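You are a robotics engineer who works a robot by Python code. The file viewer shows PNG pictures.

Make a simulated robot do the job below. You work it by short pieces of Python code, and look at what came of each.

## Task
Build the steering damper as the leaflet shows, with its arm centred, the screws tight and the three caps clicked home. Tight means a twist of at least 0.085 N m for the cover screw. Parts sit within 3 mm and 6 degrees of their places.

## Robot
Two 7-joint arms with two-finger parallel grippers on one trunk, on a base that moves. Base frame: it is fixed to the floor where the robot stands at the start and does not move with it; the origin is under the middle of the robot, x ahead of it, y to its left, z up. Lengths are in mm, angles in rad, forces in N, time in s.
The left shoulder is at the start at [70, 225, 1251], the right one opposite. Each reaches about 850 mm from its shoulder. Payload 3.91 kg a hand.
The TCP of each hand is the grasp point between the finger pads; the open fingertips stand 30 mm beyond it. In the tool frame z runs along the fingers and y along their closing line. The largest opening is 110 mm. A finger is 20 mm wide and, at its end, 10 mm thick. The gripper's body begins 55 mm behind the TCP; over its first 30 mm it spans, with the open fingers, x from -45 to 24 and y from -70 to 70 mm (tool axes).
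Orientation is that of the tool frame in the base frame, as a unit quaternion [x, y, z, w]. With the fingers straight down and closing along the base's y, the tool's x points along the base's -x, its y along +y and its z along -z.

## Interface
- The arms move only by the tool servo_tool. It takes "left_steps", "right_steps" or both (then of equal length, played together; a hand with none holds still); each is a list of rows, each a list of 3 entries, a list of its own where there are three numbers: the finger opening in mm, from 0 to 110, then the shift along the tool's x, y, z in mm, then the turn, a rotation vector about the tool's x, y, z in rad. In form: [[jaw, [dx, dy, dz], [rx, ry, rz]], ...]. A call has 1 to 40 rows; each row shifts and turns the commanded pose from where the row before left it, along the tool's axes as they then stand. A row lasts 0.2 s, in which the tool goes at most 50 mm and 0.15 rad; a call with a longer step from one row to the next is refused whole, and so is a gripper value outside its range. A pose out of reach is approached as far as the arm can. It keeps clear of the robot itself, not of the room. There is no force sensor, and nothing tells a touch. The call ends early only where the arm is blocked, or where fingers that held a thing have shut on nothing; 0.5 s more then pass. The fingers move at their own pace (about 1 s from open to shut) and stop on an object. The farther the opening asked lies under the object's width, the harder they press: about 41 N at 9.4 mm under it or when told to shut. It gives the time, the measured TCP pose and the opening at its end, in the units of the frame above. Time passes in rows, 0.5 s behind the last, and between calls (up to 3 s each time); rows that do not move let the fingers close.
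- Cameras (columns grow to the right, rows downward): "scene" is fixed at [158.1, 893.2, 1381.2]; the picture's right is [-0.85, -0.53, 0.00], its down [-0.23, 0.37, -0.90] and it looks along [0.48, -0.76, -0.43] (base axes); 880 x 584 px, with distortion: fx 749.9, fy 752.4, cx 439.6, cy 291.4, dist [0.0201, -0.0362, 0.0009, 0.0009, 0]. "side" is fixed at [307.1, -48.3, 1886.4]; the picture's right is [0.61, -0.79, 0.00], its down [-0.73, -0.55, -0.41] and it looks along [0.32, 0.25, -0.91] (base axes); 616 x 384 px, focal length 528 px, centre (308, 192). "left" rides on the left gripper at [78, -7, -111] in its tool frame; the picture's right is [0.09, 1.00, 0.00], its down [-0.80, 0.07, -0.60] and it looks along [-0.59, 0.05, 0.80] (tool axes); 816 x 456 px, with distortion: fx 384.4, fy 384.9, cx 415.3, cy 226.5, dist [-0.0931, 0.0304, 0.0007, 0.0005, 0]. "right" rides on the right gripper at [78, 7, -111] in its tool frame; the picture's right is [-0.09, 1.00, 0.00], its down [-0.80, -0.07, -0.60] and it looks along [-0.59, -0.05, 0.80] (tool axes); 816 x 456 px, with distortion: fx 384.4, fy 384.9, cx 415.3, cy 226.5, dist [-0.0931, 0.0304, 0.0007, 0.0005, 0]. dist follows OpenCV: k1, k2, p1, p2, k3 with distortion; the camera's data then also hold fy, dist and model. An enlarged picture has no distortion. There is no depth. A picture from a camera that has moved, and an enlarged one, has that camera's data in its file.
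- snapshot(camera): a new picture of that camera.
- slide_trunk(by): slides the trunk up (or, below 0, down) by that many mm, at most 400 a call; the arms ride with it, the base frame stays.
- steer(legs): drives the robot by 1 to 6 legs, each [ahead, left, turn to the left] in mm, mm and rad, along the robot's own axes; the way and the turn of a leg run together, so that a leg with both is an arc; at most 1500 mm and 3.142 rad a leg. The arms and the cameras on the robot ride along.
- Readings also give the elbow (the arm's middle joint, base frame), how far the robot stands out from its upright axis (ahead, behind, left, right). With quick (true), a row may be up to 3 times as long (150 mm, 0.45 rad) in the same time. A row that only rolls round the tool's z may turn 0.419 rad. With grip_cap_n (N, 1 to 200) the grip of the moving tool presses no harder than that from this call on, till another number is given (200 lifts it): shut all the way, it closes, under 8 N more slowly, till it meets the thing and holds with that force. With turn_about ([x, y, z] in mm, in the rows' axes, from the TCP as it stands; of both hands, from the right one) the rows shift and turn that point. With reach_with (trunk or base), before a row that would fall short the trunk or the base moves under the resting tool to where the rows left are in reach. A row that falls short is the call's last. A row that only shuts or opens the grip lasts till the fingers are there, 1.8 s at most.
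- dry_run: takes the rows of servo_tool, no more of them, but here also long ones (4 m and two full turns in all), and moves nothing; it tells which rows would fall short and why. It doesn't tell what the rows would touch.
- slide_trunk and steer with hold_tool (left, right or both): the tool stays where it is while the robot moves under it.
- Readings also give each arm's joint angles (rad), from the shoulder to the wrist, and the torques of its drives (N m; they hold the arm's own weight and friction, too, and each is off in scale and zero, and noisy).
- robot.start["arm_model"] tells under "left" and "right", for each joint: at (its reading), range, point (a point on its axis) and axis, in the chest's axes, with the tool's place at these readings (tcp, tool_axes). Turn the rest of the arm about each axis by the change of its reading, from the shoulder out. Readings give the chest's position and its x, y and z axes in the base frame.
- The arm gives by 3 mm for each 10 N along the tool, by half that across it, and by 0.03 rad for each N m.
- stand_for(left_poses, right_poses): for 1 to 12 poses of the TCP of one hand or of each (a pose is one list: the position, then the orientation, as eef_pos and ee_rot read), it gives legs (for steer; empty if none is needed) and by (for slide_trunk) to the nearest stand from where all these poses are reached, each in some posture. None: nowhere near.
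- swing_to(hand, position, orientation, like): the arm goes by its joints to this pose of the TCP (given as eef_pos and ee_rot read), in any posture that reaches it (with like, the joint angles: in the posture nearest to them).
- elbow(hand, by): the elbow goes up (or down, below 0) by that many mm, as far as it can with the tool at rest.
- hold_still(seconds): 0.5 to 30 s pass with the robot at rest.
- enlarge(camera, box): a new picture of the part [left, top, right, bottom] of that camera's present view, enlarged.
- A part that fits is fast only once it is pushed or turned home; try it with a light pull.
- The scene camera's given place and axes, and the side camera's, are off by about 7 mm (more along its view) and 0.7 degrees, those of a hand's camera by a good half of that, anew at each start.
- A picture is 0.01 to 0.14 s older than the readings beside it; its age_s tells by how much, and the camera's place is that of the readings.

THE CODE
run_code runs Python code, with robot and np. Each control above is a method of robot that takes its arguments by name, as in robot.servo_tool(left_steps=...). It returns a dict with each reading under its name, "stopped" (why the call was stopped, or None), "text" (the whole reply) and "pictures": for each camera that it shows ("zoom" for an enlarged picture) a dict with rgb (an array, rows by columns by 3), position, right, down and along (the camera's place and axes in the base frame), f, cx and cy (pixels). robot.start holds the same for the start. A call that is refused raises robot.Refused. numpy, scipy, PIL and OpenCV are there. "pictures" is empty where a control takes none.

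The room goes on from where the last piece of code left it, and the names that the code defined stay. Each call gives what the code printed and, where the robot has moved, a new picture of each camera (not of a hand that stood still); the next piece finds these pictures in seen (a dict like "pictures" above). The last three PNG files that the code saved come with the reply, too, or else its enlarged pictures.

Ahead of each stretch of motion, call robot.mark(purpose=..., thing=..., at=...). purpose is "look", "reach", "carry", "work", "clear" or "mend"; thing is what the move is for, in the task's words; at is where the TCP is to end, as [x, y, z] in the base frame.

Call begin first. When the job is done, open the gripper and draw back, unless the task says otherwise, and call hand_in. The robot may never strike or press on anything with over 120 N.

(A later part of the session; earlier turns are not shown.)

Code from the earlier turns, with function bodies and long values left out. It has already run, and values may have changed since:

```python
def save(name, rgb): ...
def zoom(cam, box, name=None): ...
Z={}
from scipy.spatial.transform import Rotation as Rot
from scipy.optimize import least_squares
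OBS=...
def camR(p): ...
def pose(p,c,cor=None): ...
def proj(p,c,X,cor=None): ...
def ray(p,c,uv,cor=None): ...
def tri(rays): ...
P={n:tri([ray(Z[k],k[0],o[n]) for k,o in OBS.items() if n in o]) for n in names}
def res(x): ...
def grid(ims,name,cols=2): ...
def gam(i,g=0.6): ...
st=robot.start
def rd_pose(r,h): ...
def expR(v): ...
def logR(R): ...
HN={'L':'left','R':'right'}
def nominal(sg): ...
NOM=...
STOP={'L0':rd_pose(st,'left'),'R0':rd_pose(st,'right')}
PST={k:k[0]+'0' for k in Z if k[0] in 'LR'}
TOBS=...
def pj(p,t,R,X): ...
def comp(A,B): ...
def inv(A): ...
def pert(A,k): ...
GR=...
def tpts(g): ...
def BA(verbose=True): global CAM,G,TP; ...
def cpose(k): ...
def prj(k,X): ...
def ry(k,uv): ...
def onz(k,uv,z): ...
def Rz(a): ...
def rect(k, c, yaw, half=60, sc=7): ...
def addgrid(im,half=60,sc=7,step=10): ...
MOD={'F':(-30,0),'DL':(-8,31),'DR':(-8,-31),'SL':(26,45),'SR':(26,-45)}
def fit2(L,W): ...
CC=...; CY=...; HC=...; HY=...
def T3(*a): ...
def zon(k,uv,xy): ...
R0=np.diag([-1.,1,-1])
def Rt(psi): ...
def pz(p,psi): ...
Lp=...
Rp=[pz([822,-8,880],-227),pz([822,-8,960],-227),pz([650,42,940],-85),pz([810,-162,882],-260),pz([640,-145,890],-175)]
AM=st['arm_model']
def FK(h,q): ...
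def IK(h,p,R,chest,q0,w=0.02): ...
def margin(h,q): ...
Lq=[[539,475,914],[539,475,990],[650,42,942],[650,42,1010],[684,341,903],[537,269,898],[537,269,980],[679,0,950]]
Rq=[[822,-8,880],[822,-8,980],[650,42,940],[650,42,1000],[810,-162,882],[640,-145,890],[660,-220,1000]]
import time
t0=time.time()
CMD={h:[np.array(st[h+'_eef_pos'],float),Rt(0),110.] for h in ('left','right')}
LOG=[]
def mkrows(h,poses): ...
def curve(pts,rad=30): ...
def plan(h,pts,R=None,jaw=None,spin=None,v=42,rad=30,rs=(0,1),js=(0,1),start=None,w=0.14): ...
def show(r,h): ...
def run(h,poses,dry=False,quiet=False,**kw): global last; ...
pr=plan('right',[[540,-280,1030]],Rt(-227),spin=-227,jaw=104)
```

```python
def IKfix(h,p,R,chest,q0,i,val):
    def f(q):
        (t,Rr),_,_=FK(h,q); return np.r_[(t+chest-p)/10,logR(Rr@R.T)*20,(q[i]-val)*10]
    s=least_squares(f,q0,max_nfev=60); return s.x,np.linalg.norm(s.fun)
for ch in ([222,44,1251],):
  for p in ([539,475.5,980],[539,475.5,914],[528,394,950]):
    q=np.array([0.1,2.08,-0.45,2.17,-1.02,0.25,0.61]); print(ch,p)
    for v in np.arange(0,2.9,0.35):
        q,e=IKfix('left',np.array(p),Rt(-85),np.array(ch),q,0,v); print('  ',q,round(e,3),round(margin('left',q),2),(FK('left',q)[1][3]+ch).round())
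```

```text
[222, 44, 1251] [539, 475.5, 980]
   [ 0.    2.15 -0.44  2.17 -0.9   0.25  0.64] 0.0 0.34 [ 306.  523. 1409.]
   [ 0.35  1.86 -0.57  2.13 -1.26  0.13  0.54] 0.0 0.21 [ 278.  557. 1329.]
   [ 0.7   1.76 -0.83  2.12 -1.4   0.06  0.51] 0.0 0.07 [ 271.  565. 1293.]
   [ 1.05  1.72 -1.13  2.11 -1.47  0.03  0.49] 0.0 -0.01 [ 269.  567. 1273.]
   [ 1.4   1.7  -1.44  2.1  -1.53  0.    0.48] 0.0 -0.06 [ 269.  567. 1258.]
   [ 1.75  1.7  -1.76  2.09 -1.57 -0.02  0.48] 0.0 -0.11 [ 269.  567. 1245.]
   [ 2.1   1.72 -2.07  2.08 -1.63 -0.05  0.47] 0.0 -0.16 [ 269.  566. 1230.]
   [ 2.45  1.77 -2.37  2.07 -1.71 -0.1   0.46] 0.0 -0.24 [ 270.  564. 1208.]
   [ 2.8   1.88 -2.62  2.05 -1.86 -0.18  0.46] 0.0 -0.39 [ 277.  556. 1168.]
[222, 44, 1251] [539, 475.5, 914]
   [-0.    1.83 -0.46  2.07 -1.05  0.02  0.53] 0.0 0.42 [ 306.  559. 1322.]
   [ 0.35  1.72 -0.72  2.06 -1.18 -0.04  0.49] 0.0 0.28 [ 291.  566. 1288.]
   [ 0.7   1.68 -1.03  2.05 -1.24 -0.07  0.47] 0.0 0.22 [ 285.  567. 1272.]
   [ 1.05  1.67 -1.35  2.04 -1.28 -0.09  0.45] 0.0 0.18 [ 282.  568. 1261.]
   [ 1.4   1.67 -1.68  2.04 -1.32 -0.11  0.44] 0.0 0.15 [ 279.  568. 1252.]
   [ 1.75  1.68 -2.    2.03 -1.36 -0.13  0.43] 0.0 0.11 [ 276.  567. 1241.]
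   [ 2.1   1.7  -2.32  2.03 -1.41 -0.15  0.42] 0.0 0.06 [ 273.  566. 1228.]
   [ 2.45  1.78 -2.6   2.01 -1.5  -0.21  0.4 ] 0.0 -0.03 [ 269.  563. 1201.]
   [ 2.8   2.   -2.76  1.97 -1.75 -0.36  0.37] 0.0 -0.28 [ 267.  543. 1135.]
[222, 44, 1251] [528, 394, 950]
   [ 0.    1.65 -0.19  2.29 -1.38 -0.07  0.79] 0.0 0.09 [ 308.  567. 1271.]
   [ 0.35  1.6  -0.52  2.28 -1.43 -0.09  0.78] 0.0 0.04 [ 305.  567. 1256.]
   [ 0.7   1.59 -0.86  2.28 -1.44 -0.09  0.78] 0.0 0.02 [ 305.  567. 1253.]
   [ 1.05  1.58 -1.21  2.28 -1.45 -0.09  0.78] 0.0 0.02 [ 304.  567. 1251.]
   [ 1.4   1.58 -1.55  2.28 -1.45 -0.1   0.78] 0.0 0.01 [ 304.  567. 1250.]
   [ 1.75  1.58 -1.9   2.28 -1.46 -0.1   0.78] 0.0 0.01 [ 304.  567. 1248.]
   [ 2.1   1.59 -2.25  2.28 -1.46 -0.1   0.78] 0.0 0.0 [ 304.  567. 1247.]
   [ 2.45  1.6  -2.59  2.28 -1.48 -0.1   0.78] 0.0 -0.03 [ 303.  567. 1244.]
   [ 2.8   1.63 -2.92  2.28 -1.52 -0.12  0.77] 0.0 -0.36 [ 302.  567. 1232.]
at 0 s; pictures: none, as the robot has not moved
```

```python
def IK2(h,p,R,ch,q0=None,w=0.1):
    rg=np.array(AM[h]['range']); mid=rg.mean(1); hw=(rg[:,1]-rg[:,0])/2
    B=Rz(np.radians(ch[3])); p=B.T@(np.asarray(p,float)-np.array(ch[:3])); R=B.T@R
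    lo=rg[:,0].copy();hi=rg[:,1].copy();lo[0]=1.1
    def f(q):
        (t,Rr),_,_=FK(h,q); return np.r_[(t-p)/10,logR(Rr@R.T)*20,w*((q-mid)/hw)**3]
    def J(q):
        (t,Rr),pts,ax=FK(h,q); return np.vstack([np.cross(ax,t-pts).T/10,ax.T*20,np.diag(3*w*((q-mid)/hw)**2/hw)])
    s=least_squares(f,np.array([1.7,0.7,-2.0,1.8,-1.1,0.1,0]) if q0 is None else q0,J,bounds=(lo,hi),max_nfev=40)
    return s.x,np.linalg.norm(s.fun[:6])
Lq=[[539,475,914],[539,475,975],[528,394,960],[650,42,942],[650,42,1010],[684,341,903],[537,269,898],[537,269,960],[679,0,950]]
for ch in ([222,44,1310,0],[222,100,1310,0],[200,60,1251,15],[200,110,1251,15],[200,110,1300,10],[200,80,1300,15],[180,80,1251,20],[200,60,1300,25],[150,80,1251,25],[170,100,1251,15]):
    out=[]
    for h,L in (('left',Lq),('right',Rq)):
        for l in L:
            q,e=IK2(h,l,Rt(-180),ch)
            out.append(f'{margin(h,q):.2f}/{q[1]:.1f}/{q[3]:.1f}' if e<0.05 else 'X')
        out.append('\n      ')
    print(ch,' '.join(out))
```

```text
[222, 44, 1310, 0] 0.35/1.6/2.0 0.17/1.7/2.0 0.16/1.5/2.2 0.37/0.1/1.6 0.38/0.1/1.7 0.31/0.9/1.6 0.29/1.1/2.2 0.22/1.1/2.3 0.34/-0.0/1.4 
       0.27/-0.1/0.5 0.29/-0.0/0.9 0.37/0.1/1.6 0.38/0.1/1.7 0.32/0.4/0.9 0.34/0.7/1.8 0.23/0.9/1.9 
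      
[222, 100, 1310, 0] 0.31/1.5/2.1 0.13/1.6/2.2 0.15/1.4/2.3 0.34/-0.0/1.5 0.37/-0.0/1.6 0.32/0.8/1.7 0.31/0.8/2.1 0.23/0.8/2.3 0.21/-0.2/1.2 
       0.32/0.1/0.7 0.30/0.1/1.0 0.37/0.3/1.7 0.36/0.3/1.8 0.32/0.5/0.9 0.32/0.9/1.8 0.19/1.1/1.9 
      
[200, 60, 1251, 15] 0.22/1.1/1.8 0.15/1.1/1.9 0.22/1.0/2.1 0.14/-0.3/1.3 0.14/-0.3/1.3 0.33/0.4/1.4 0.34/0.6/2.0 0.33/0.6/2.1 X 
       0.31/0.5/1.1 0.27/0.5/1.3 0.33/0.6/1.9 0.32/0.6/2.0 0.28/0.9/1.3 0.21/1.2/2.0 0.00/1.4/2.0 
      
[200, 110, 1251, 15] 0.24/1.0/1.9 0.19/1.0/2.0 0.26/0.8/2.1 0.00/-0.4/1.0 0.00/-0.4/1.1 0.34/0.3/1.4 0.37/0.4/2.0 0.37/0.4/2.1 X 
       0.30/0.6/1.2 0.25/0.6/1.3 0.29/0.7/2.0 0.27/0.7/2.0 0.26/1.0/1.3 0.18/1.4/2.0 X 
      
[200, 110, 1300, 10] 0.26/1.1/1.9 0.18/1.2/2.0 0.25/1.0/2.1 0.09/-0.3/1.1 0.10/-0.3/1.2 0.34/0.4/1.4 0.35/0.5/2.0 0.35/0.5/2.1 X 
       0.32/0.4/0.9 0.28/0.4/1.1 0.33/0.6/1.8 0.32/0.6/1.9 0.32/0.8/1.0 0.29/1.2/1.9 0.05/1.4/1.9 
      
[200, 80, 1300, 15] 0.28/1.0/1.8 0.21/1.1/1.9 0.27/0.9/2.0 0.06/-0.3/1.1 0.07/-0.3/1.2 0.34/0.4/1.3 0.36/0.5/1.9 0.35/0.5/2.0 X 
       0.32/0.5/1.0 0.28/0.5/1.2 0.33/0.6/1.9 0.31/0.6/2.0 0.32/0.9/1.2 0.29/1.3/1.9 0.00/1.5/2.0 
      
[180, 80, 1251, 20] 0.28/0.8/1.7 0.24/0.8/1.8 0.29/0.7/1.9 X X 0.32/0.2/1.2 0.37/0.3/1.9 0.38/0.3/1.9 X 
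       0.29/0.6/1.1 0.24/0.6/1.3 0.28/0.8/2.0 0.26/0.8/2.0 0.26/1.0/1.2 0.18/1.4/2.0 X 
      
[200, 60, 1300, 25] 0.32/0.8/1.6 0.28/0.8/1.7 0.32/0.7/1.9 X X 0.32/0.1/1.0 0.37/0.3/1.8 0.38/0.3/1.9 X 
       0.33/0.8/1.2 0.25/0.8/1.4 0.29/0.8/2.0 0.26/0.8/2.1 0.32/1.2/1.4 0.35/1.5/2.1 0.10/1.8/2.1 
      
[150, 80, 1251, 25] 0.31/0.6/1.5 0.29/0.6/1.6 0.33/0.5/1.7 X X 0.27/-0.1/0.7 0.37/0.2/1.7 0.38/0.2/1.7 X 
       0.28/0.7/1.1 0.21/0.7/1.2 0.25/0.9/1.9 0.21/0.9/2.0 0.25/1.1/1.2 0.18/1.5/2.0 X 
      
[170, 100, 1251, 15] 0.26/0.9/1.8 0.21/0.9/1.9 0.27/0.8/2.0 X X 0.32/0.3/1.2 0.37/0.4/1.9 0.37/0.4/2.0 X 
       0.29/0.5/1.0 0.25/0.5/1.1 0.30/0.7/1.9 0.28/0.7/1.9 0.27/0.8/1.1 0.20/1.3/1.9 0.00/1.4/1.9
at 0 s; pictures: none, as the robot has not moved
```

```python
CH=[223,48,1311,4.65]
def rel(p): return Rz(np.radians(-4.65))@(np.array(p,float)-[220,48,0])
q,e=IK2('left',[539,475.5,975],Rt(4.65),CH); print(q,e)
robot.mark(purpose='reach',thing='vane shaft',at=[539,475.5,975])
r=robot.slide_trunk(by=60); print(r['stopped'],r['left_eef_pos'],r['right_eef_pos'],r['chest position'])
for h in CMD: CMD[h][0]=CMD[h][0]+[0,0,60]
pl=rel([539,475.5,975])
try:
    r=robot.swing_to(hand='left',position=[float(v) for v in pl],orientation=[0,1,0,0],like=[float(v) for v in q])
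    CMD['left'][0]=pl; show(r,'left'); print(r['text'])
except robot.Refused as ex: print('refused',ex)
```

```text
[ 1.19  1.52 -1.43  2.   -1.36 -0.12  2.04] 0.0010357982333768843
None [367.5, 355.6, 1235.4] [441.8, -31.3, 1173.4] [3.9, 1.6, 1311.5]
left t 5.2 stopped None pos [352.4 399.4 975.9] -cmd [-0.21 -0.83  0.9 ] rot-cmd [-0.34  0.11  0.11] jaw 109.9 
  q [0.915, 1.531, -1.141, 2.028, -1.374, -0.119, 2.053] tau [9.55, 6.11, 6.78, 1.35, -0.11, 0.01, 0.03]
t: 5.2
left_eef_pos: [352.4, 399.4, 975.9]
left_ee_rot: [-0.001, 1.0, -0.003, -0.001]
left_gripper_width: 109.9
left_joint angles: [0.915, 1.531, -1.141, 2.028, -1.374, -0.119, 2.053]
left_joint torques: [9.55, 6.11, 6.78, 1.35, -0.11, 0.01, 0.03]
left_elbow: [97.2, 524.0, 1300.0]
right_eef_pos: [442.0, -31.8, 1171.7]
right_ee_rot: [0.0, 1.0, -0.001, -0.001]
right_gripper_width: 110.0
right_joint angles: [2.574, 0.119, -2.344, 1.868, -0.703, 0.791, -3.007]
right_joint torques: [11.76, 2.81, 2.68, -5.93, -0.17, 0.0, -0.11]
right_elbow: [242.9, -247.6, 1556.3]
trunk travel left (down, up): [-806.0, 134.0]
robot x, y, heading: [2.5, -4.2, -0.001]
stands out: [489.0, 265.0, 592.0, 314.0]
chest position: [3.9, 1.9, 1309.9]
chest axes: [[1.0, 0.0, -0.0032], [0.0, 1.0, -0.0018], [0.0032, 0.0018, 1.0]]
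at 5 s; pictures: scene, right, left, side
```

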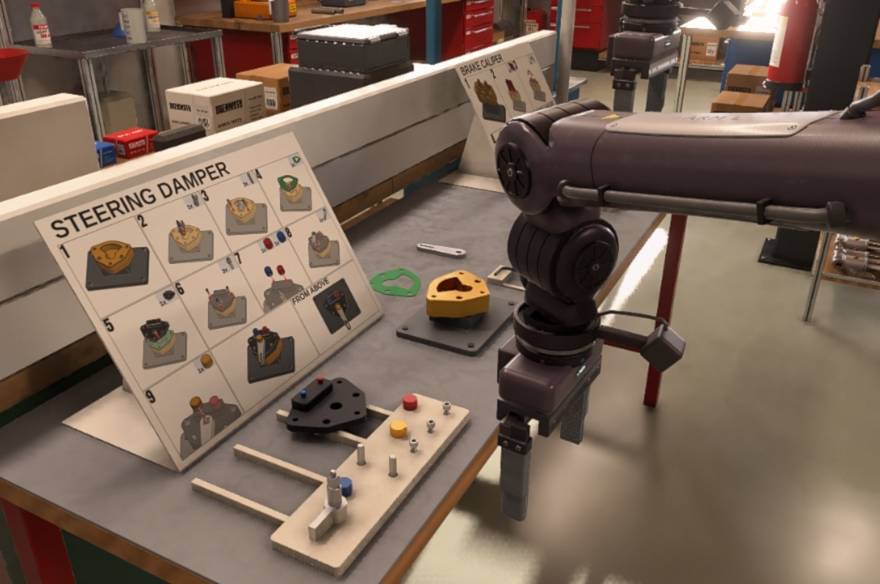

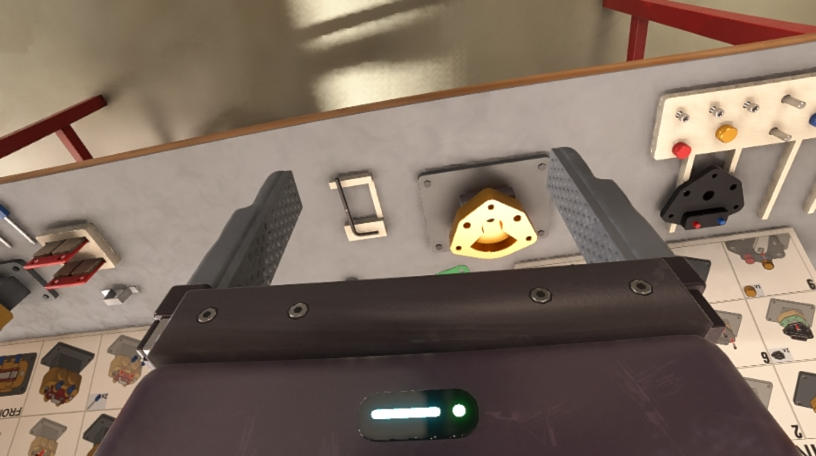

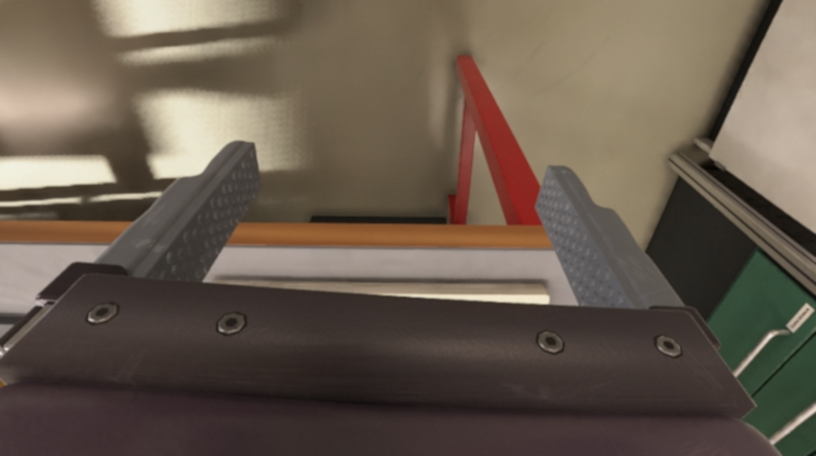

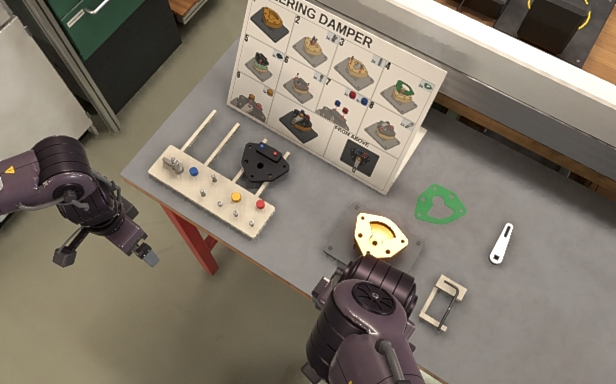

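```python
CMD['right'][0]=np.array(r['right_eef_pos'])
pr=plan('right',[rel([780,-225,1020])],Rt(-227-4.65),spin=-231.65,jaw=104)
d=run('right',pr,dry=True)
if 'every row' in d['text']:
    robot.mark(purpose='reach',thing='gasket',at=[780,-225,1020])
    r=run('right',pr)
    robot.mark(purpose='reach',thing='vane shaft',at=[539,475.5,975])
    r=robot.steer(legs=[[221.8,39.1,0.0812]]); print(r['text']); last=r
```

```text
30 rows: every row is in reach
right t 11.7 stopped None pos [ 535.4 -317.9 1023.2] -cmd [-0.62 -0.4   3.2 ] rot-cmd [ 0.05 -0.15 -0.05] jaw 104.0 
  q [1.918, 0.815, -2.183, 1.494, -1.229, 0.26, -0.016] tau [15.31, -3.72, 6.49, -2.46, -0.18, 0.02, -0.12]
t: 13.9
left_eef_pos: [537.8, 474.6, 976.9]
left_ee_rot: [-0.044, 0.999, -0.003, 0.0]
left_gripper_width: 109.9
left_joint angles: [0.913, 1.538, -1.141, 2.03, -1.37, -0.115, 2.049]
left_joint torques: [9.32, 6.12, 6.85, 1.52, -0.09, -0.04, 0.01]
left_elbow: [277.1, 576.2, 1301.7]
right_eef_pos: [779.7, -226.0, 1023.4]
right_ee_rot: [0.917, -0.399, 0.001, 0.0]
right_gripper_width: 104.0
right_joint angles: [1.918, 0.815, -2.185, 1.492, -1.23, 0.262, -0.017]
right_joint torques: [14.78, -3.31, 6.45, -2.58, -0.01, 0.04, -0.15]
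right_elbow: [536.3, -361.9, 1373.6]
trunk travel left (down, up): [-805.0, 135.0]
robot x, y, heading: [221.7, 45.1, 0.086]
stands out: [599.0, 265.0, 590.0, 511.0]
chest position: [225.1, 48.6, 1310.1]
chest axes: [[0.9966, 0.0825, -0.0018], [-0.0825, 0.9966, 0.0], [0.0018, 0.0001, 1.0]]
at 14 s; pictures: scene, right, left, side
```

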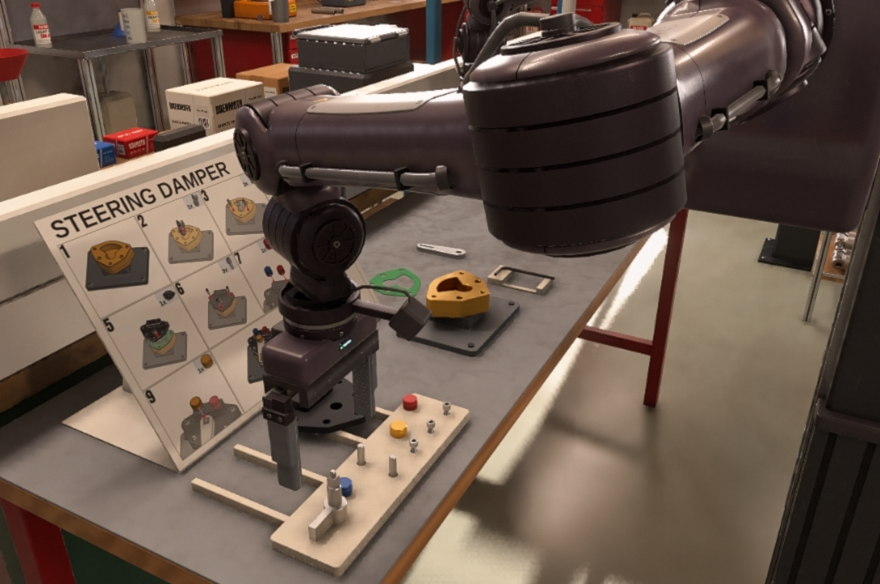

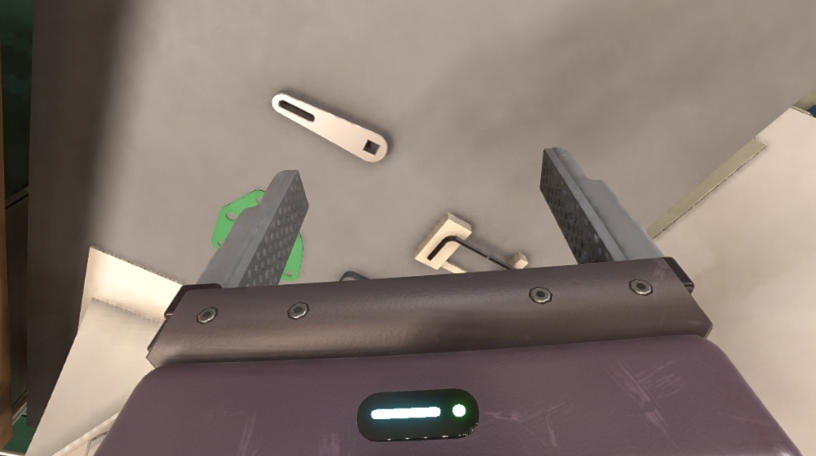

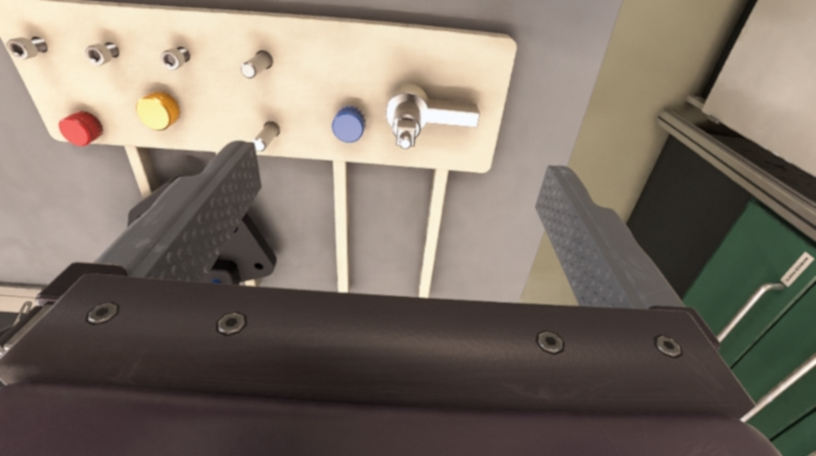

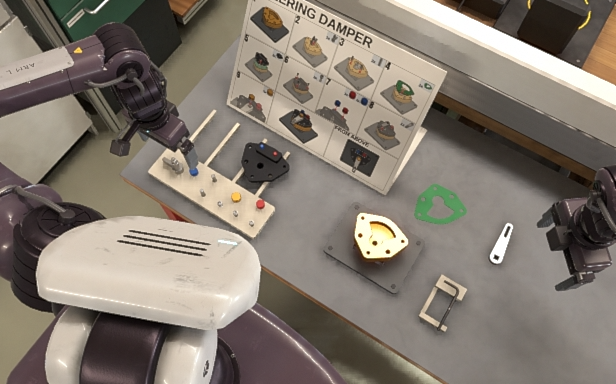

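```python
CN={'L':'left','R':'right','S':'scene','T':'side'}
def zc(k,X,stop=None,half=None):
    # enlarged picture (6x by default) centred on a world point
    c=k[0]; base=st['pictures'][CN[c]]; H,W=base['rgb'].shape[:2]
    cp=CAM[c] if c in 'ST' else comp(TP[stop],CAM[c])
    u,v=pj(base,*cp,X); hw=half or W/12; hh=hw*H/W
    u=np.clip(u,hw,W-hw);v=np.clip(v,hh,H-hh)
    Z[k]=zoom(CN[c],[int(round(a)) for a in (u-hw,v-hh,u+hw,v+hh)])
    if stop and c in 'LR': PST[k]=stop
    return Z[k]['rgb']
def newstop(s,r=None):
    r=r or last; STOP[s]=rd_pose(r,HN[s[0]]); TP[s]=STOP[s]
newstop('L1');newstop('R1')
for h in ('left','right'):
    pc=seen[h]; t,Rr=comp((pc['position'],camR(pc)),inv(NOM[h[0].upper()])); a=rd_pose(last,h); print(h,a[1].T@(t-a[0]),np.degrees(logR(a[1].T@Rr)))
grid([zc('L1a',(P['vtop']+P['blue'])/2,'L1'),zc('L1b',(P['dw1']+P['sc3'])/2,'L1'),zc('L1c',(P['sc1']+P['sc2'])/2,'L1'),zc('L1d',(P['red']+P['gold'])/2,'L1')],'a.png')
grid([gam(zc('S1a',TP['L1'][0]+[-20,0,60],half=60)),gam(zc('S1b',TP['L1'][0]+[0,-55,-25],half=60))],'b.png')
grid([gam(zc('L1e',P['cSL'],'L1')),zc('R1a',[810,-162,860],'R1'),zc('R1b',[640,-135,866],'R1'),zc('R1c',P['gDL'],'R1')],'c.png')
```

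```text
left [-3.41  0.18 -0.57] [-0.11 -0.09  0.09]
right [ 1.91 -0.77 -0.84] [ 0.1  -0.05 -0.15]
at 14 s; pictures: a.png, b.png, c.png
```

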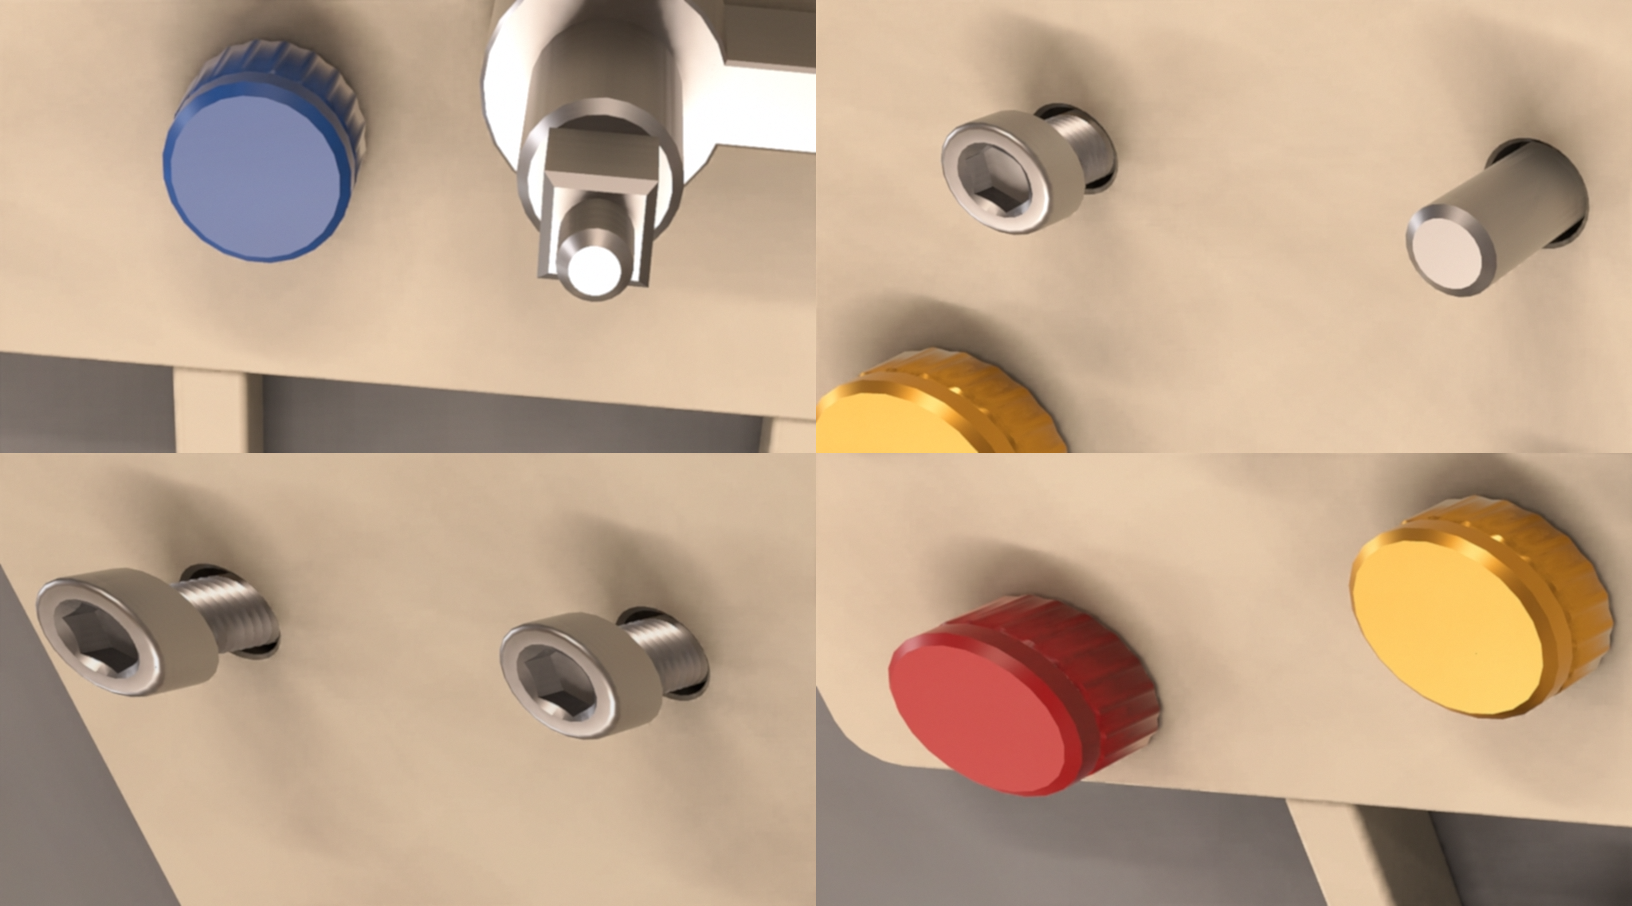

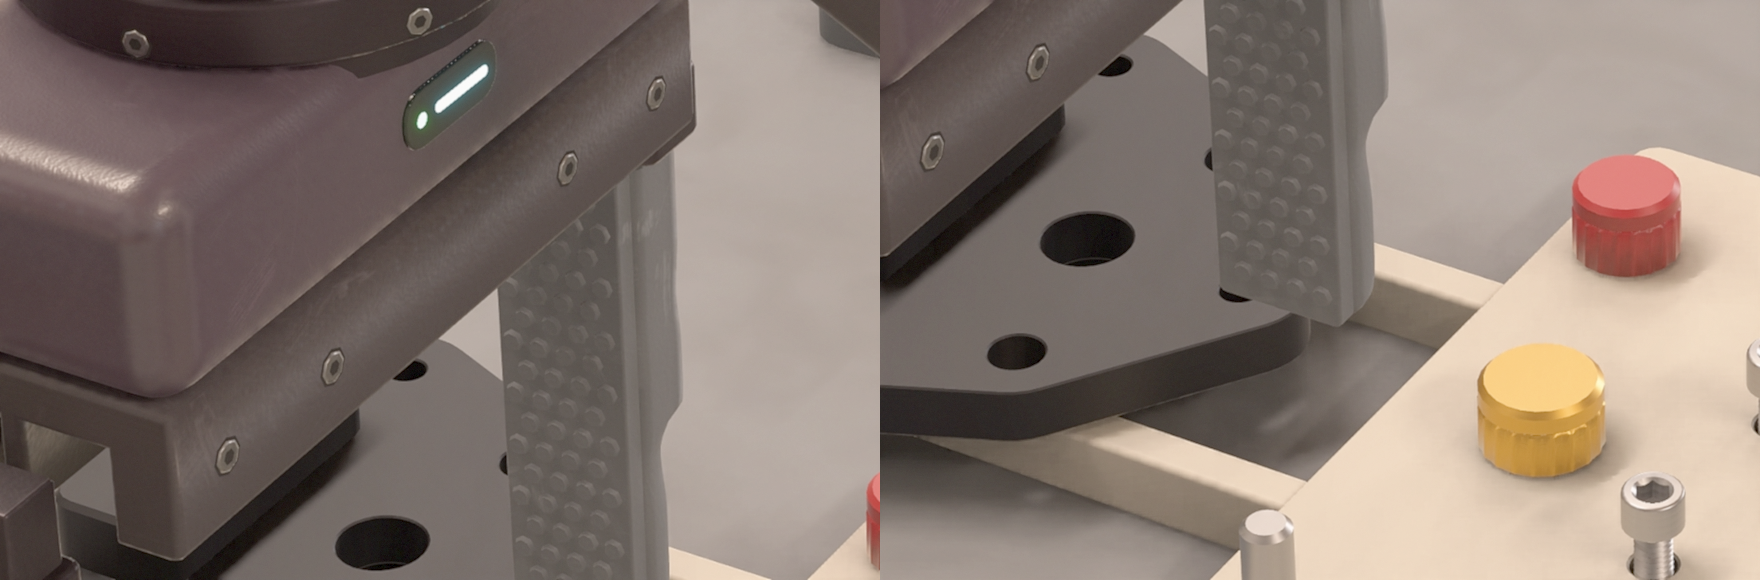

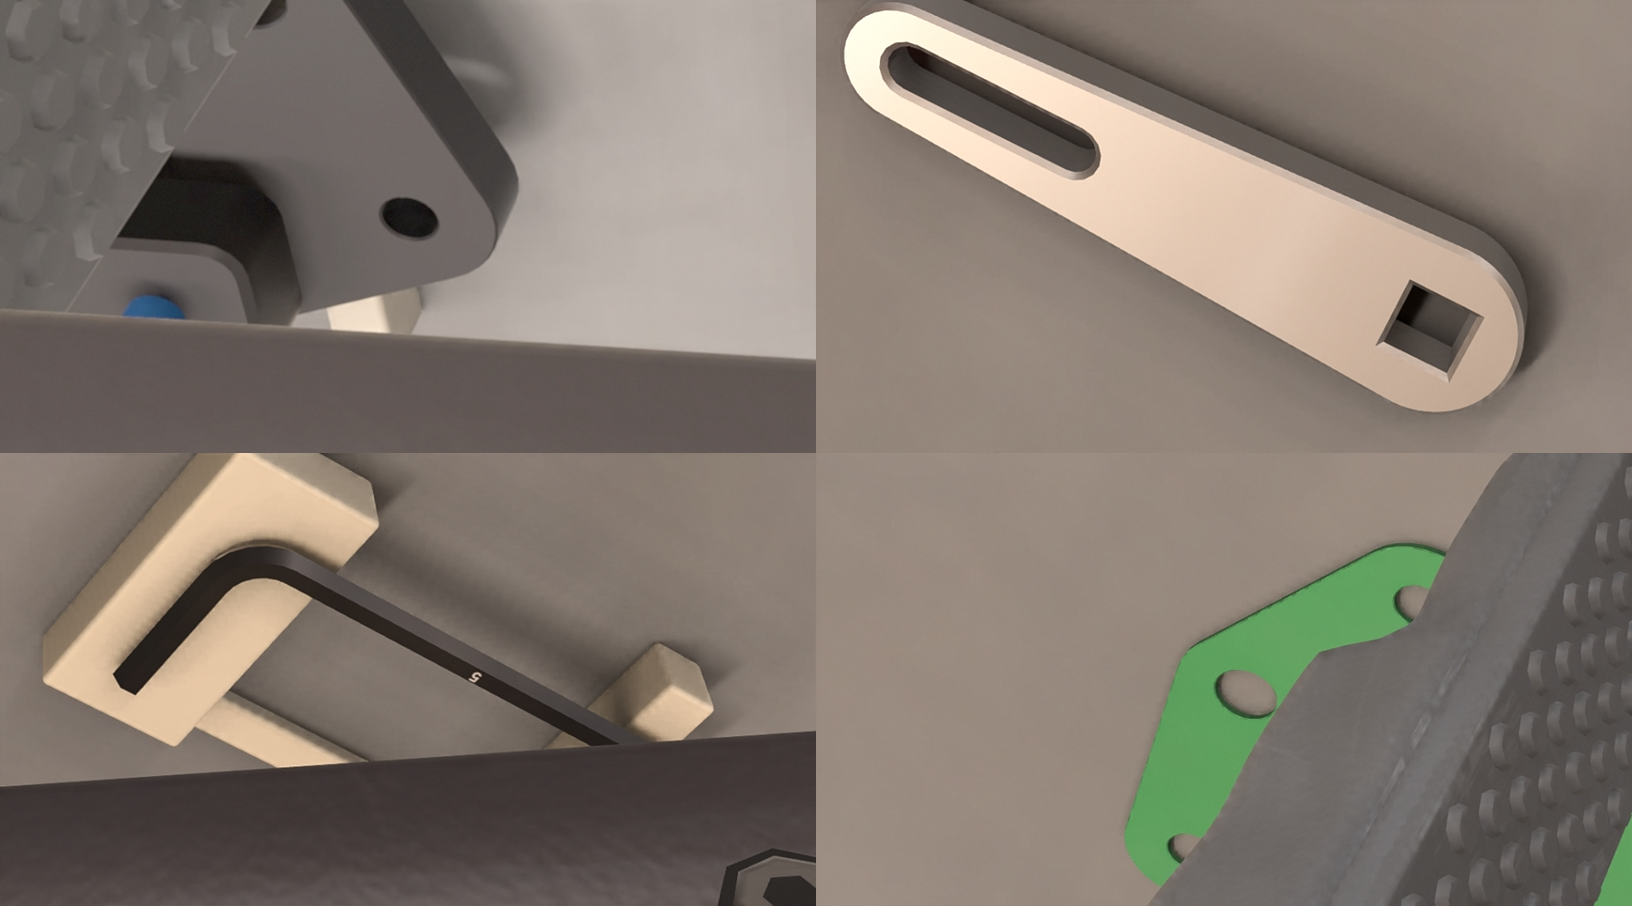

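```python
OBS['L0a'].pop('red')
OBS.update({'L1a':dict(blue=(255,175),vtop=(594,271)),'L1b':dict(sc3=(178,179),dw1=(631,253)),'L1c':dict(sc1=(96,185),sc2=(557,230)),'L1d':dict(red=(161,263),gold=(632,174)),'L1e':dict(cSL=(409,219)),
'R1a':dict(aq1=(594,279),aq2=(668,318),aq3=(632,382),aq0=(560,345)),'R1b':dict(key5=(475,224)),'R1c':dict(gDL=(430,241)),
'T_a':dict(aq0=(255,262),aq1=(290,277),aq2=(278,309),aq3=(242,293)),'T_k':dict(key5=(346,224)),'R0c':dict(key5=(333,252)),'S_v2':dict(vtop=(426,70),blue=(505,141)),'L_v':dict(vtop=(362,321),blue=(166,254))})
OBS['S_g'].update(aq0=(721,149),aq1=(738,130),aq2=(783,136),aq3=(765,156));OBS['L0c']['key5']=(166,240)
P.update(aq0=np.array([787.45,-160.89,859.81]),aq1=np.array([789.45,-171.52,860.23]),aq2=np.array([778.55,-173.42,860.51]),aq3=np.array([776.67,-162.46,859.97]),key5=np.array([634.76,-144.66,867.23]))
GR+=[['aq0','aq1','aq2','aq3'],['g'+n for n in MOD]]
TOBS+=[('S1a','L1','g3',(229,456)),('S1a','L1','g2',(333,367)),('S1a','L1','g1',(568,168)),('S1a','L1','g0',(657,94)),('S1b','L1','mm',(339,285)),('S1b','L1','pm',(459,326))]
BA()
```

```text
cost 158.36958834359388 237
[('R0b', 'red', array([1. , 2.6])), ('L1a', 'blue', array([-1.9, -2.7])), ('S_v2', 'blue', array([-5.6, -1.2])), ('S1b', 'mm', array([2.7, 3. ]))]
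S [  4.    -1.39 -16.81] [-0.41 -0.04 -0.34] [1.07 0.98 1.5 ] [0.06 0.06 0.07]
T [-1.6  -1.6   0.12] [-0.31  0.19  0.08] [2.44 2.29 1.5 ] [0.12 0.12 0.06]
L [ 5.76 -0.18 10.93] [ 0.35 -0.16  0.1 ] [0.06 0.29 0.39] [0.09 0.03 0.03]
R [-2.32  0.62 -8.34] [ 0.16 -0.09  0.2 ] [0.09 0.32 0.42] [0.09 0.04 0.03]
L0 [ 0.74 -1.35 -0.03] [-0.05 -0.05 -0.06]
R0 [0.22 1.59 0.27] [-0.02 -0.02  0.08]
L1 [-0.78 -0.25  0.58] [-0.03  0.18 -0.01]
R1 [ 0.32 -0.15 -0.69] [0.1  0.01 0.02]
[  9.67  55.83  30.01  23.69 -63.98  25.22  45.97]
aq0 [ 785.92 -159.84  860.3 ] [0.74 0.75 0.84]
aq1 [ 787.75 -170.78  860.32] [0.75 0.76 0.84]
aq2 [ 776.65 -172.39  860.37] [0.74 0.76 0.84]
aq3 [ 774.98 -161.32  860.32] [0.74 0.75 0.84]
bBL [699.86 120.69 863.17] [0.65 0.59 0.75]
bBR [711.44 -24.81 863.17] [0.77 0.72 0.75]
bFL [594.27 111.98 863.17] [0.61 0.62 0.75]
bFR [606.1  -33.28 863.17] [0.61 0.66 0.75]
blue [551.77 443.17 876.23] [0.61 0.68 0.73]
cBlue [681.05 358.53 891.78] [0.64 0.64 0.75]
cC [648.99 338.61 871.73] [0.62 0.62 0.73]
cDL [638.47 368.79 871.72] [0.62 0.64 0.73]
cDR [643.56 307.1  871.73] [0.61 0.61 0.73]
cF [619.1  336.23 871.73] [0.6  0.62 0.73]
cRed [684.02 324.52 891.6 ] [0.64 0.62 0.75]
cSL [671.04 385.68 871.7 ] [0.65 0.65 0.73]
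cSR [678.69 295.96 871.73] [0.63 0.61 0.73]
dw1 [526.11 393.51 886.37] [0.59 0.64 0.7 ]
dw2 [566.11 396.88 886.37] [0.62 0.65 0.7 ]
gDL [846.96 -24.91 851.68] [0.78 0.7  0.84]
gDR [804.64  20.31 851.68] [0.73 0.65 0.84]
gF [841.8   12.88 851.68] [0.78 0.67 0.84]
gSL [831.8  -58.3  851.69] [0.78 0.72 0.84]
gSR [770.41   7.32 851.68] [0.7  0.65 0.84]
gold [562.26 332.04 874.16] [0.58 0.6  0.71]
hDL [637.57  73.41 908.06] [0.57 0.57 0.71]
hDR [642.6   11.77 908.05] [0.59 0.61 0.71]
hF [618.28  40.73 908.04] [0.57 0.59 0.71]
hSL [670.28  90.12 908.05] [0.61 0.6  0.71]
hSR [677.69   0.41 908.06] [0.62 0.65 0.71]
key5 [ 633.15 -143.54  867.67] [0.67 0.72 0.81]
red [580.62 281.35 875.09] [0.57 0.59 0.71]
sc1 [536.32 269.2  876.81] [0.56 0.57 0.69]
sc2 [533.04 309.09 876.83] [0.57 0.58 0.69]
sc3 [529.66 348.81 876.86] [0.58 0.6  0.69]
vtop [537.44 474.73 918.33] [0.61 0.71 0.7 ]
at 14 s; pictures: none, as the robot has not moved
```

```python
OBS['S_v2'].pop('blue');OBS['R0b'].pop('red')
def frames():
    global HC,HY,CC,CY,GC,GY
    o=[]
    for pre in 'hcg':
        t,th,l=fit2(list(MOD.values()),[P[pre+n] for n in MOD]); o+=[np.r_[t,P[pre+'F'][2]],th]
    HC,HY,CC,CY,GC,GY=o; print(HC,np.degrees(HY),CC,np.degrees(CY),GC,np.degrees(GY))
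frames()
CMD['left']=[TP['L1'][0].copy(),TP['L1'][1],110.];CMD['right']=[TP['R1'][0].copy(),TP['R1'][1],104.]
g=np.r_[P['vtop'][:2],915.5]
robot.mark(purpose='reach',thing='vane shaft',at=list(map(float,g)))
r=run('left',plan('left',[g],Rt(4.7),jaw=26,v=16,rs=(0,.5)))
newstop('L2')
grid([zc('L2a',P['vtop']-[0,0,15],'L2',half=90),zc('L2b',(P['dw1']+P['sc3'])/2,'L2',half=90),zc('L2c',P['blue'],'L2'),zc('L2d',P['vtop']+[0,30,-40],'L2')],'a.png')
save('b.png',gam(zc('S2a',TP['L2'][0]+[-20,0,60],half=60)))
```

```text
[648.09  43.19 908.04] 4.681803416284058 [648.98 338.66 871.73] 4.801700704279346 [820.    -7.72 851.68] -136.8494387334421
left t 15.2 stopped None pos [540.3 477.2 915. ] -cmd [ 2.86  2.47 -0.5 ] rot-cmd [ 0.13 -0.34 -0.34] jaw 26.2 
  q [0.806, 1.475, -1.216, 1.937, -1.203, -0.208, 1.976] tau [9.02, 6.97, 6.62, 2.36, -0.07, -0.02, 0.07]
at 15 s; pictures: scene, left, side, a.png, b.png
```

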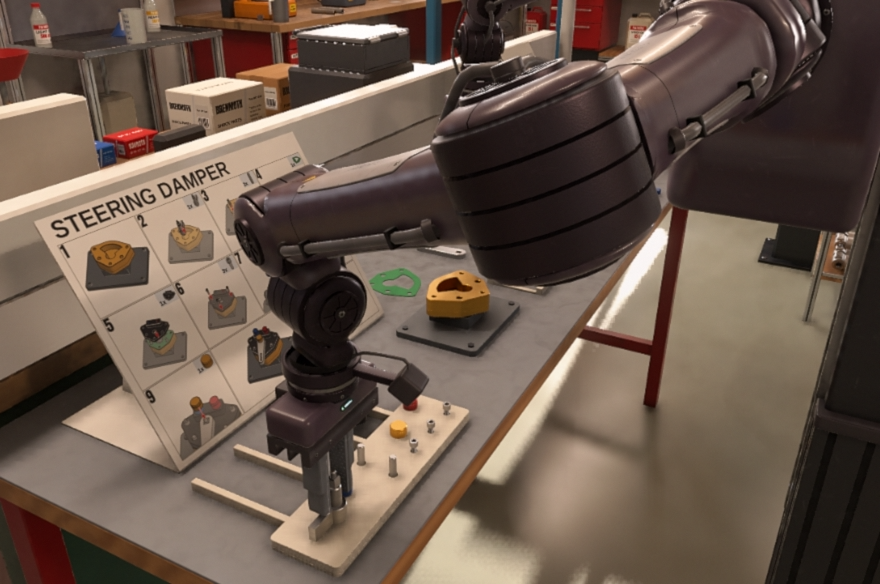

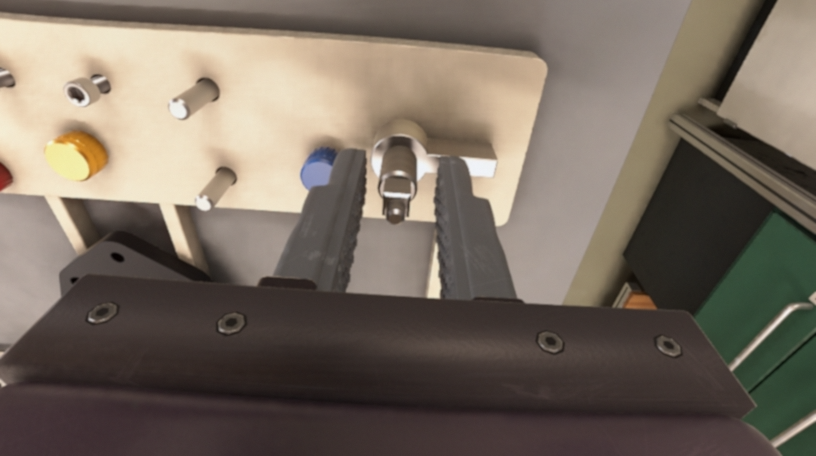

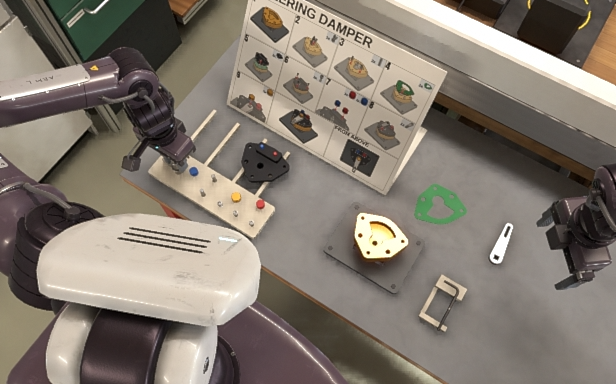

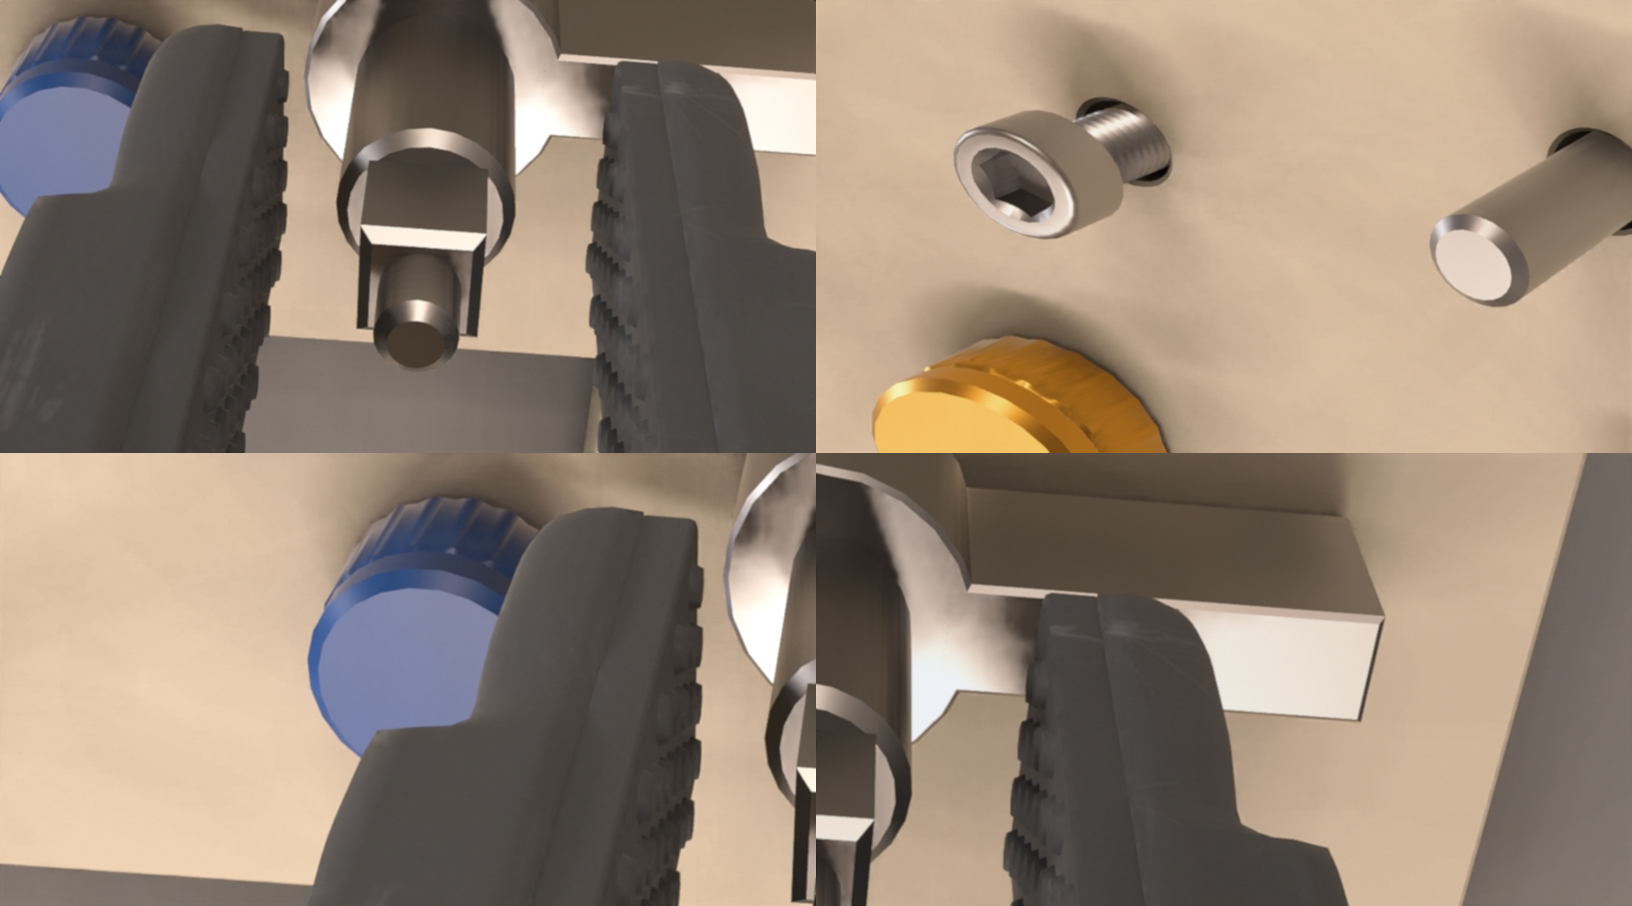

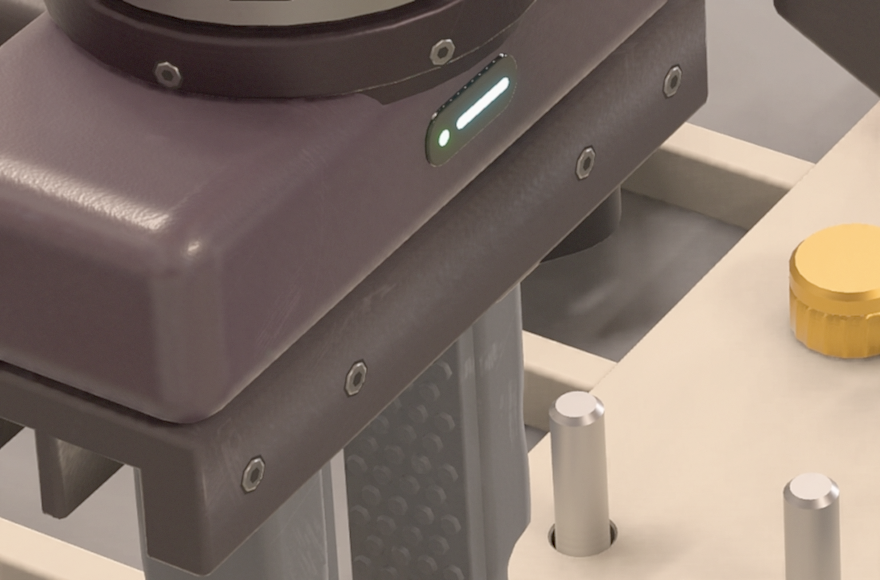

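```python
def app(A,X): return np.asarray(X,float)@A[1].T+A[0]
ERR=[]
def pnp(s,obs={},tobs=[],keep=True):
    T=tpts(G); h=HN[s[0]]
    def res(x,pr=False):
        tp=pert(STOP[s],x); cp=comp(tp,CAM[s[0]]); r=[]
        for k,o in obs.items():
            for n,uv in o.items(): r.append(pj(Z[k],*cp,P[n])-uv)
        for k,n,uv in tobs: r.append(pj(Z[k],*CAM[k[0]],app(tp,T[n]))-uv)
        if pr: print(' resid',np.round(np.concatenate(r),1))
        return np.r_[np.concatenate(r)/1.3,x[:3]/1.5,x[3:]/0.0025]
    o=least_squares(res,np.zeros(6),x_scale=[1,1,1,.005,.005,.005]); res(o.x,True)
    TP[s]=pert(STOP[s],o.x); sd=np.sqrt(np.diag(np.linalg.inv(o.jac.T@o.jac)))
    print(s,TP[s][0],'sd',sd[:3],'| -read',TP[s][0]-STOP[s][0],np.degrees(logR(TP[s][1]@STOP[s][1].T)),'| -cmd',TP[s][0]-CMD[h][0],np.degrees(logR(TP[s][1]@CMD[h][1].T)),'| tilt',np.degrees(np.cross([0,0,-1],TP[s][1][:,2]))[:2])
    if keep:
        for k,o in obs.items(): OBS.setdefault(k,{}).update(o)
        for k,n,uv in tobs: TOBS.append((k,s,n,uv))
    return TP[s]
T=pnp('L2',{'L2a':dict(vtop=(415,344)),'L2b':dict(sc3=(195,186),dw1=(657,264))},[('S2a','g3',(254,473)),('S2a','g2',(357,378)),('S2a','g1',(586,163)),('S2a','g0',(674,81))])
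print(app(inv(T),[P['vtop'],P['vtop']-[0,0,25]]))
for s_,k in (('L0','L0a'),('L1','L1a'),('L2','L2a'),('R0','R0a'),('R1','R1a')):
    pc=Z[k]; t,Rr=comp((pc['position'],camR(pc)),inv(NOM[k[0]])); a=TP[s_]; print(s_,a[1].T@(t-a[0]),np.degrees(logR(a[1].T@Rr)), 'read',a[1].T@(STOP[s_][0]-a[0]))
```

```text
resid [ 0.2 -1.7 -0.6 -0.1  0.2  1.2  0.1  1.2  0.  -0.1  0.9 -0.3  0.1  0.1]
L2 [540.8  476.19 914.24] sd [0.09 0.09 0.12] | -read [ 0.5  -1.01 -0.76] [-0.16  0.11  0.13] | -cmd [ 3.36  1.46 -1.26] [-0.03 -0.23 -0.21] | tilt [-0.03 -0.23]
[[ 3.45 -1.2  -4.1 ]
 [ 3.55 -1.18 20.9 ]]
L0 [-2.8   0.47 -0.91] [ 0.02 -0.1  -0.  ] read [-0.74  1.34  0.03]
L1 [-2.62  0.42 -1.16] [-0.08 -0.27  0.1 ] read [ 0.79  0.25 -0.58]
L2 [-1.4  -0.33 -0.54] [ 0.01  0.01 -0.05] read [ 0.42  1.04 -0.76]
R0 [ 0.95 -1.34 -1.62] [-0.04 -0.05 -0.13] read [-0.22 -1.59 -0.27]
R1 [ 1.59 -0.62 -0.15] [-0.   -0.06 -0.18] read [-0.32  0.15  0.69]
at 15 s; pictures: none, as the robot has not moved
```

```python
print(last['robot x, y, heading'],last['chest position'],last['chest axes'])
def shift(h,d,jaw=None,dR=None):
    p,R,j=CMD[h]; return (p+np.asarray(d,float),R if dR is None else dR@R,j if jaw is None else jaw)
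a=shift('left',[-3.3,-1.5,0.5])
r=run('left',[a,(a[0],a[1],0)])
print(last['robot x, y, heading'],last['chest position'],last['chest axes'])
newstop('L3')
grid([zc('L3a',P['vtop']-[0,0,15],'L3',half=90),zc('L3b',(P['dw1']+P['sc3'])/2,'L3',half=90)],'a.png')
save('b.png',gam(zc('S3a',TP['L3'][0]+[-20,0,60],half=60)))
```

```text
[222.0, 45.3, 0.086] [227.0, 49.2, 1310.1] [[0.9966, 0.0826, -0.0036], [-0.0826, 0.9966, -0.0005], [0.0035, 0.0008, 1.0]]
left t 16.1 stopped None pos [537.1 475.4 914.9] -cmd [ 2.96  2.17 -1.1 ] rot-cmd [ 0.01 -0.23 -0.34] jaw 12.8 
  q [0.801, 1.485, -1.218, 1.951, -1.197, -0.208, 1.983] tau [9.24, 7.06, 6.49, 2.08, 0.09, -0.02, 0.04]
[222.0, 45.3, 0.086] [227.1, 49.2, 1310.1] [[0.9966, 0.0826, -0.0037], [-0.0826, 0.9966, -0.0005], [0.0036, 0.0008, 1.0]]
at 16 s; pictures: scene, left, side, a.png, b.png
```

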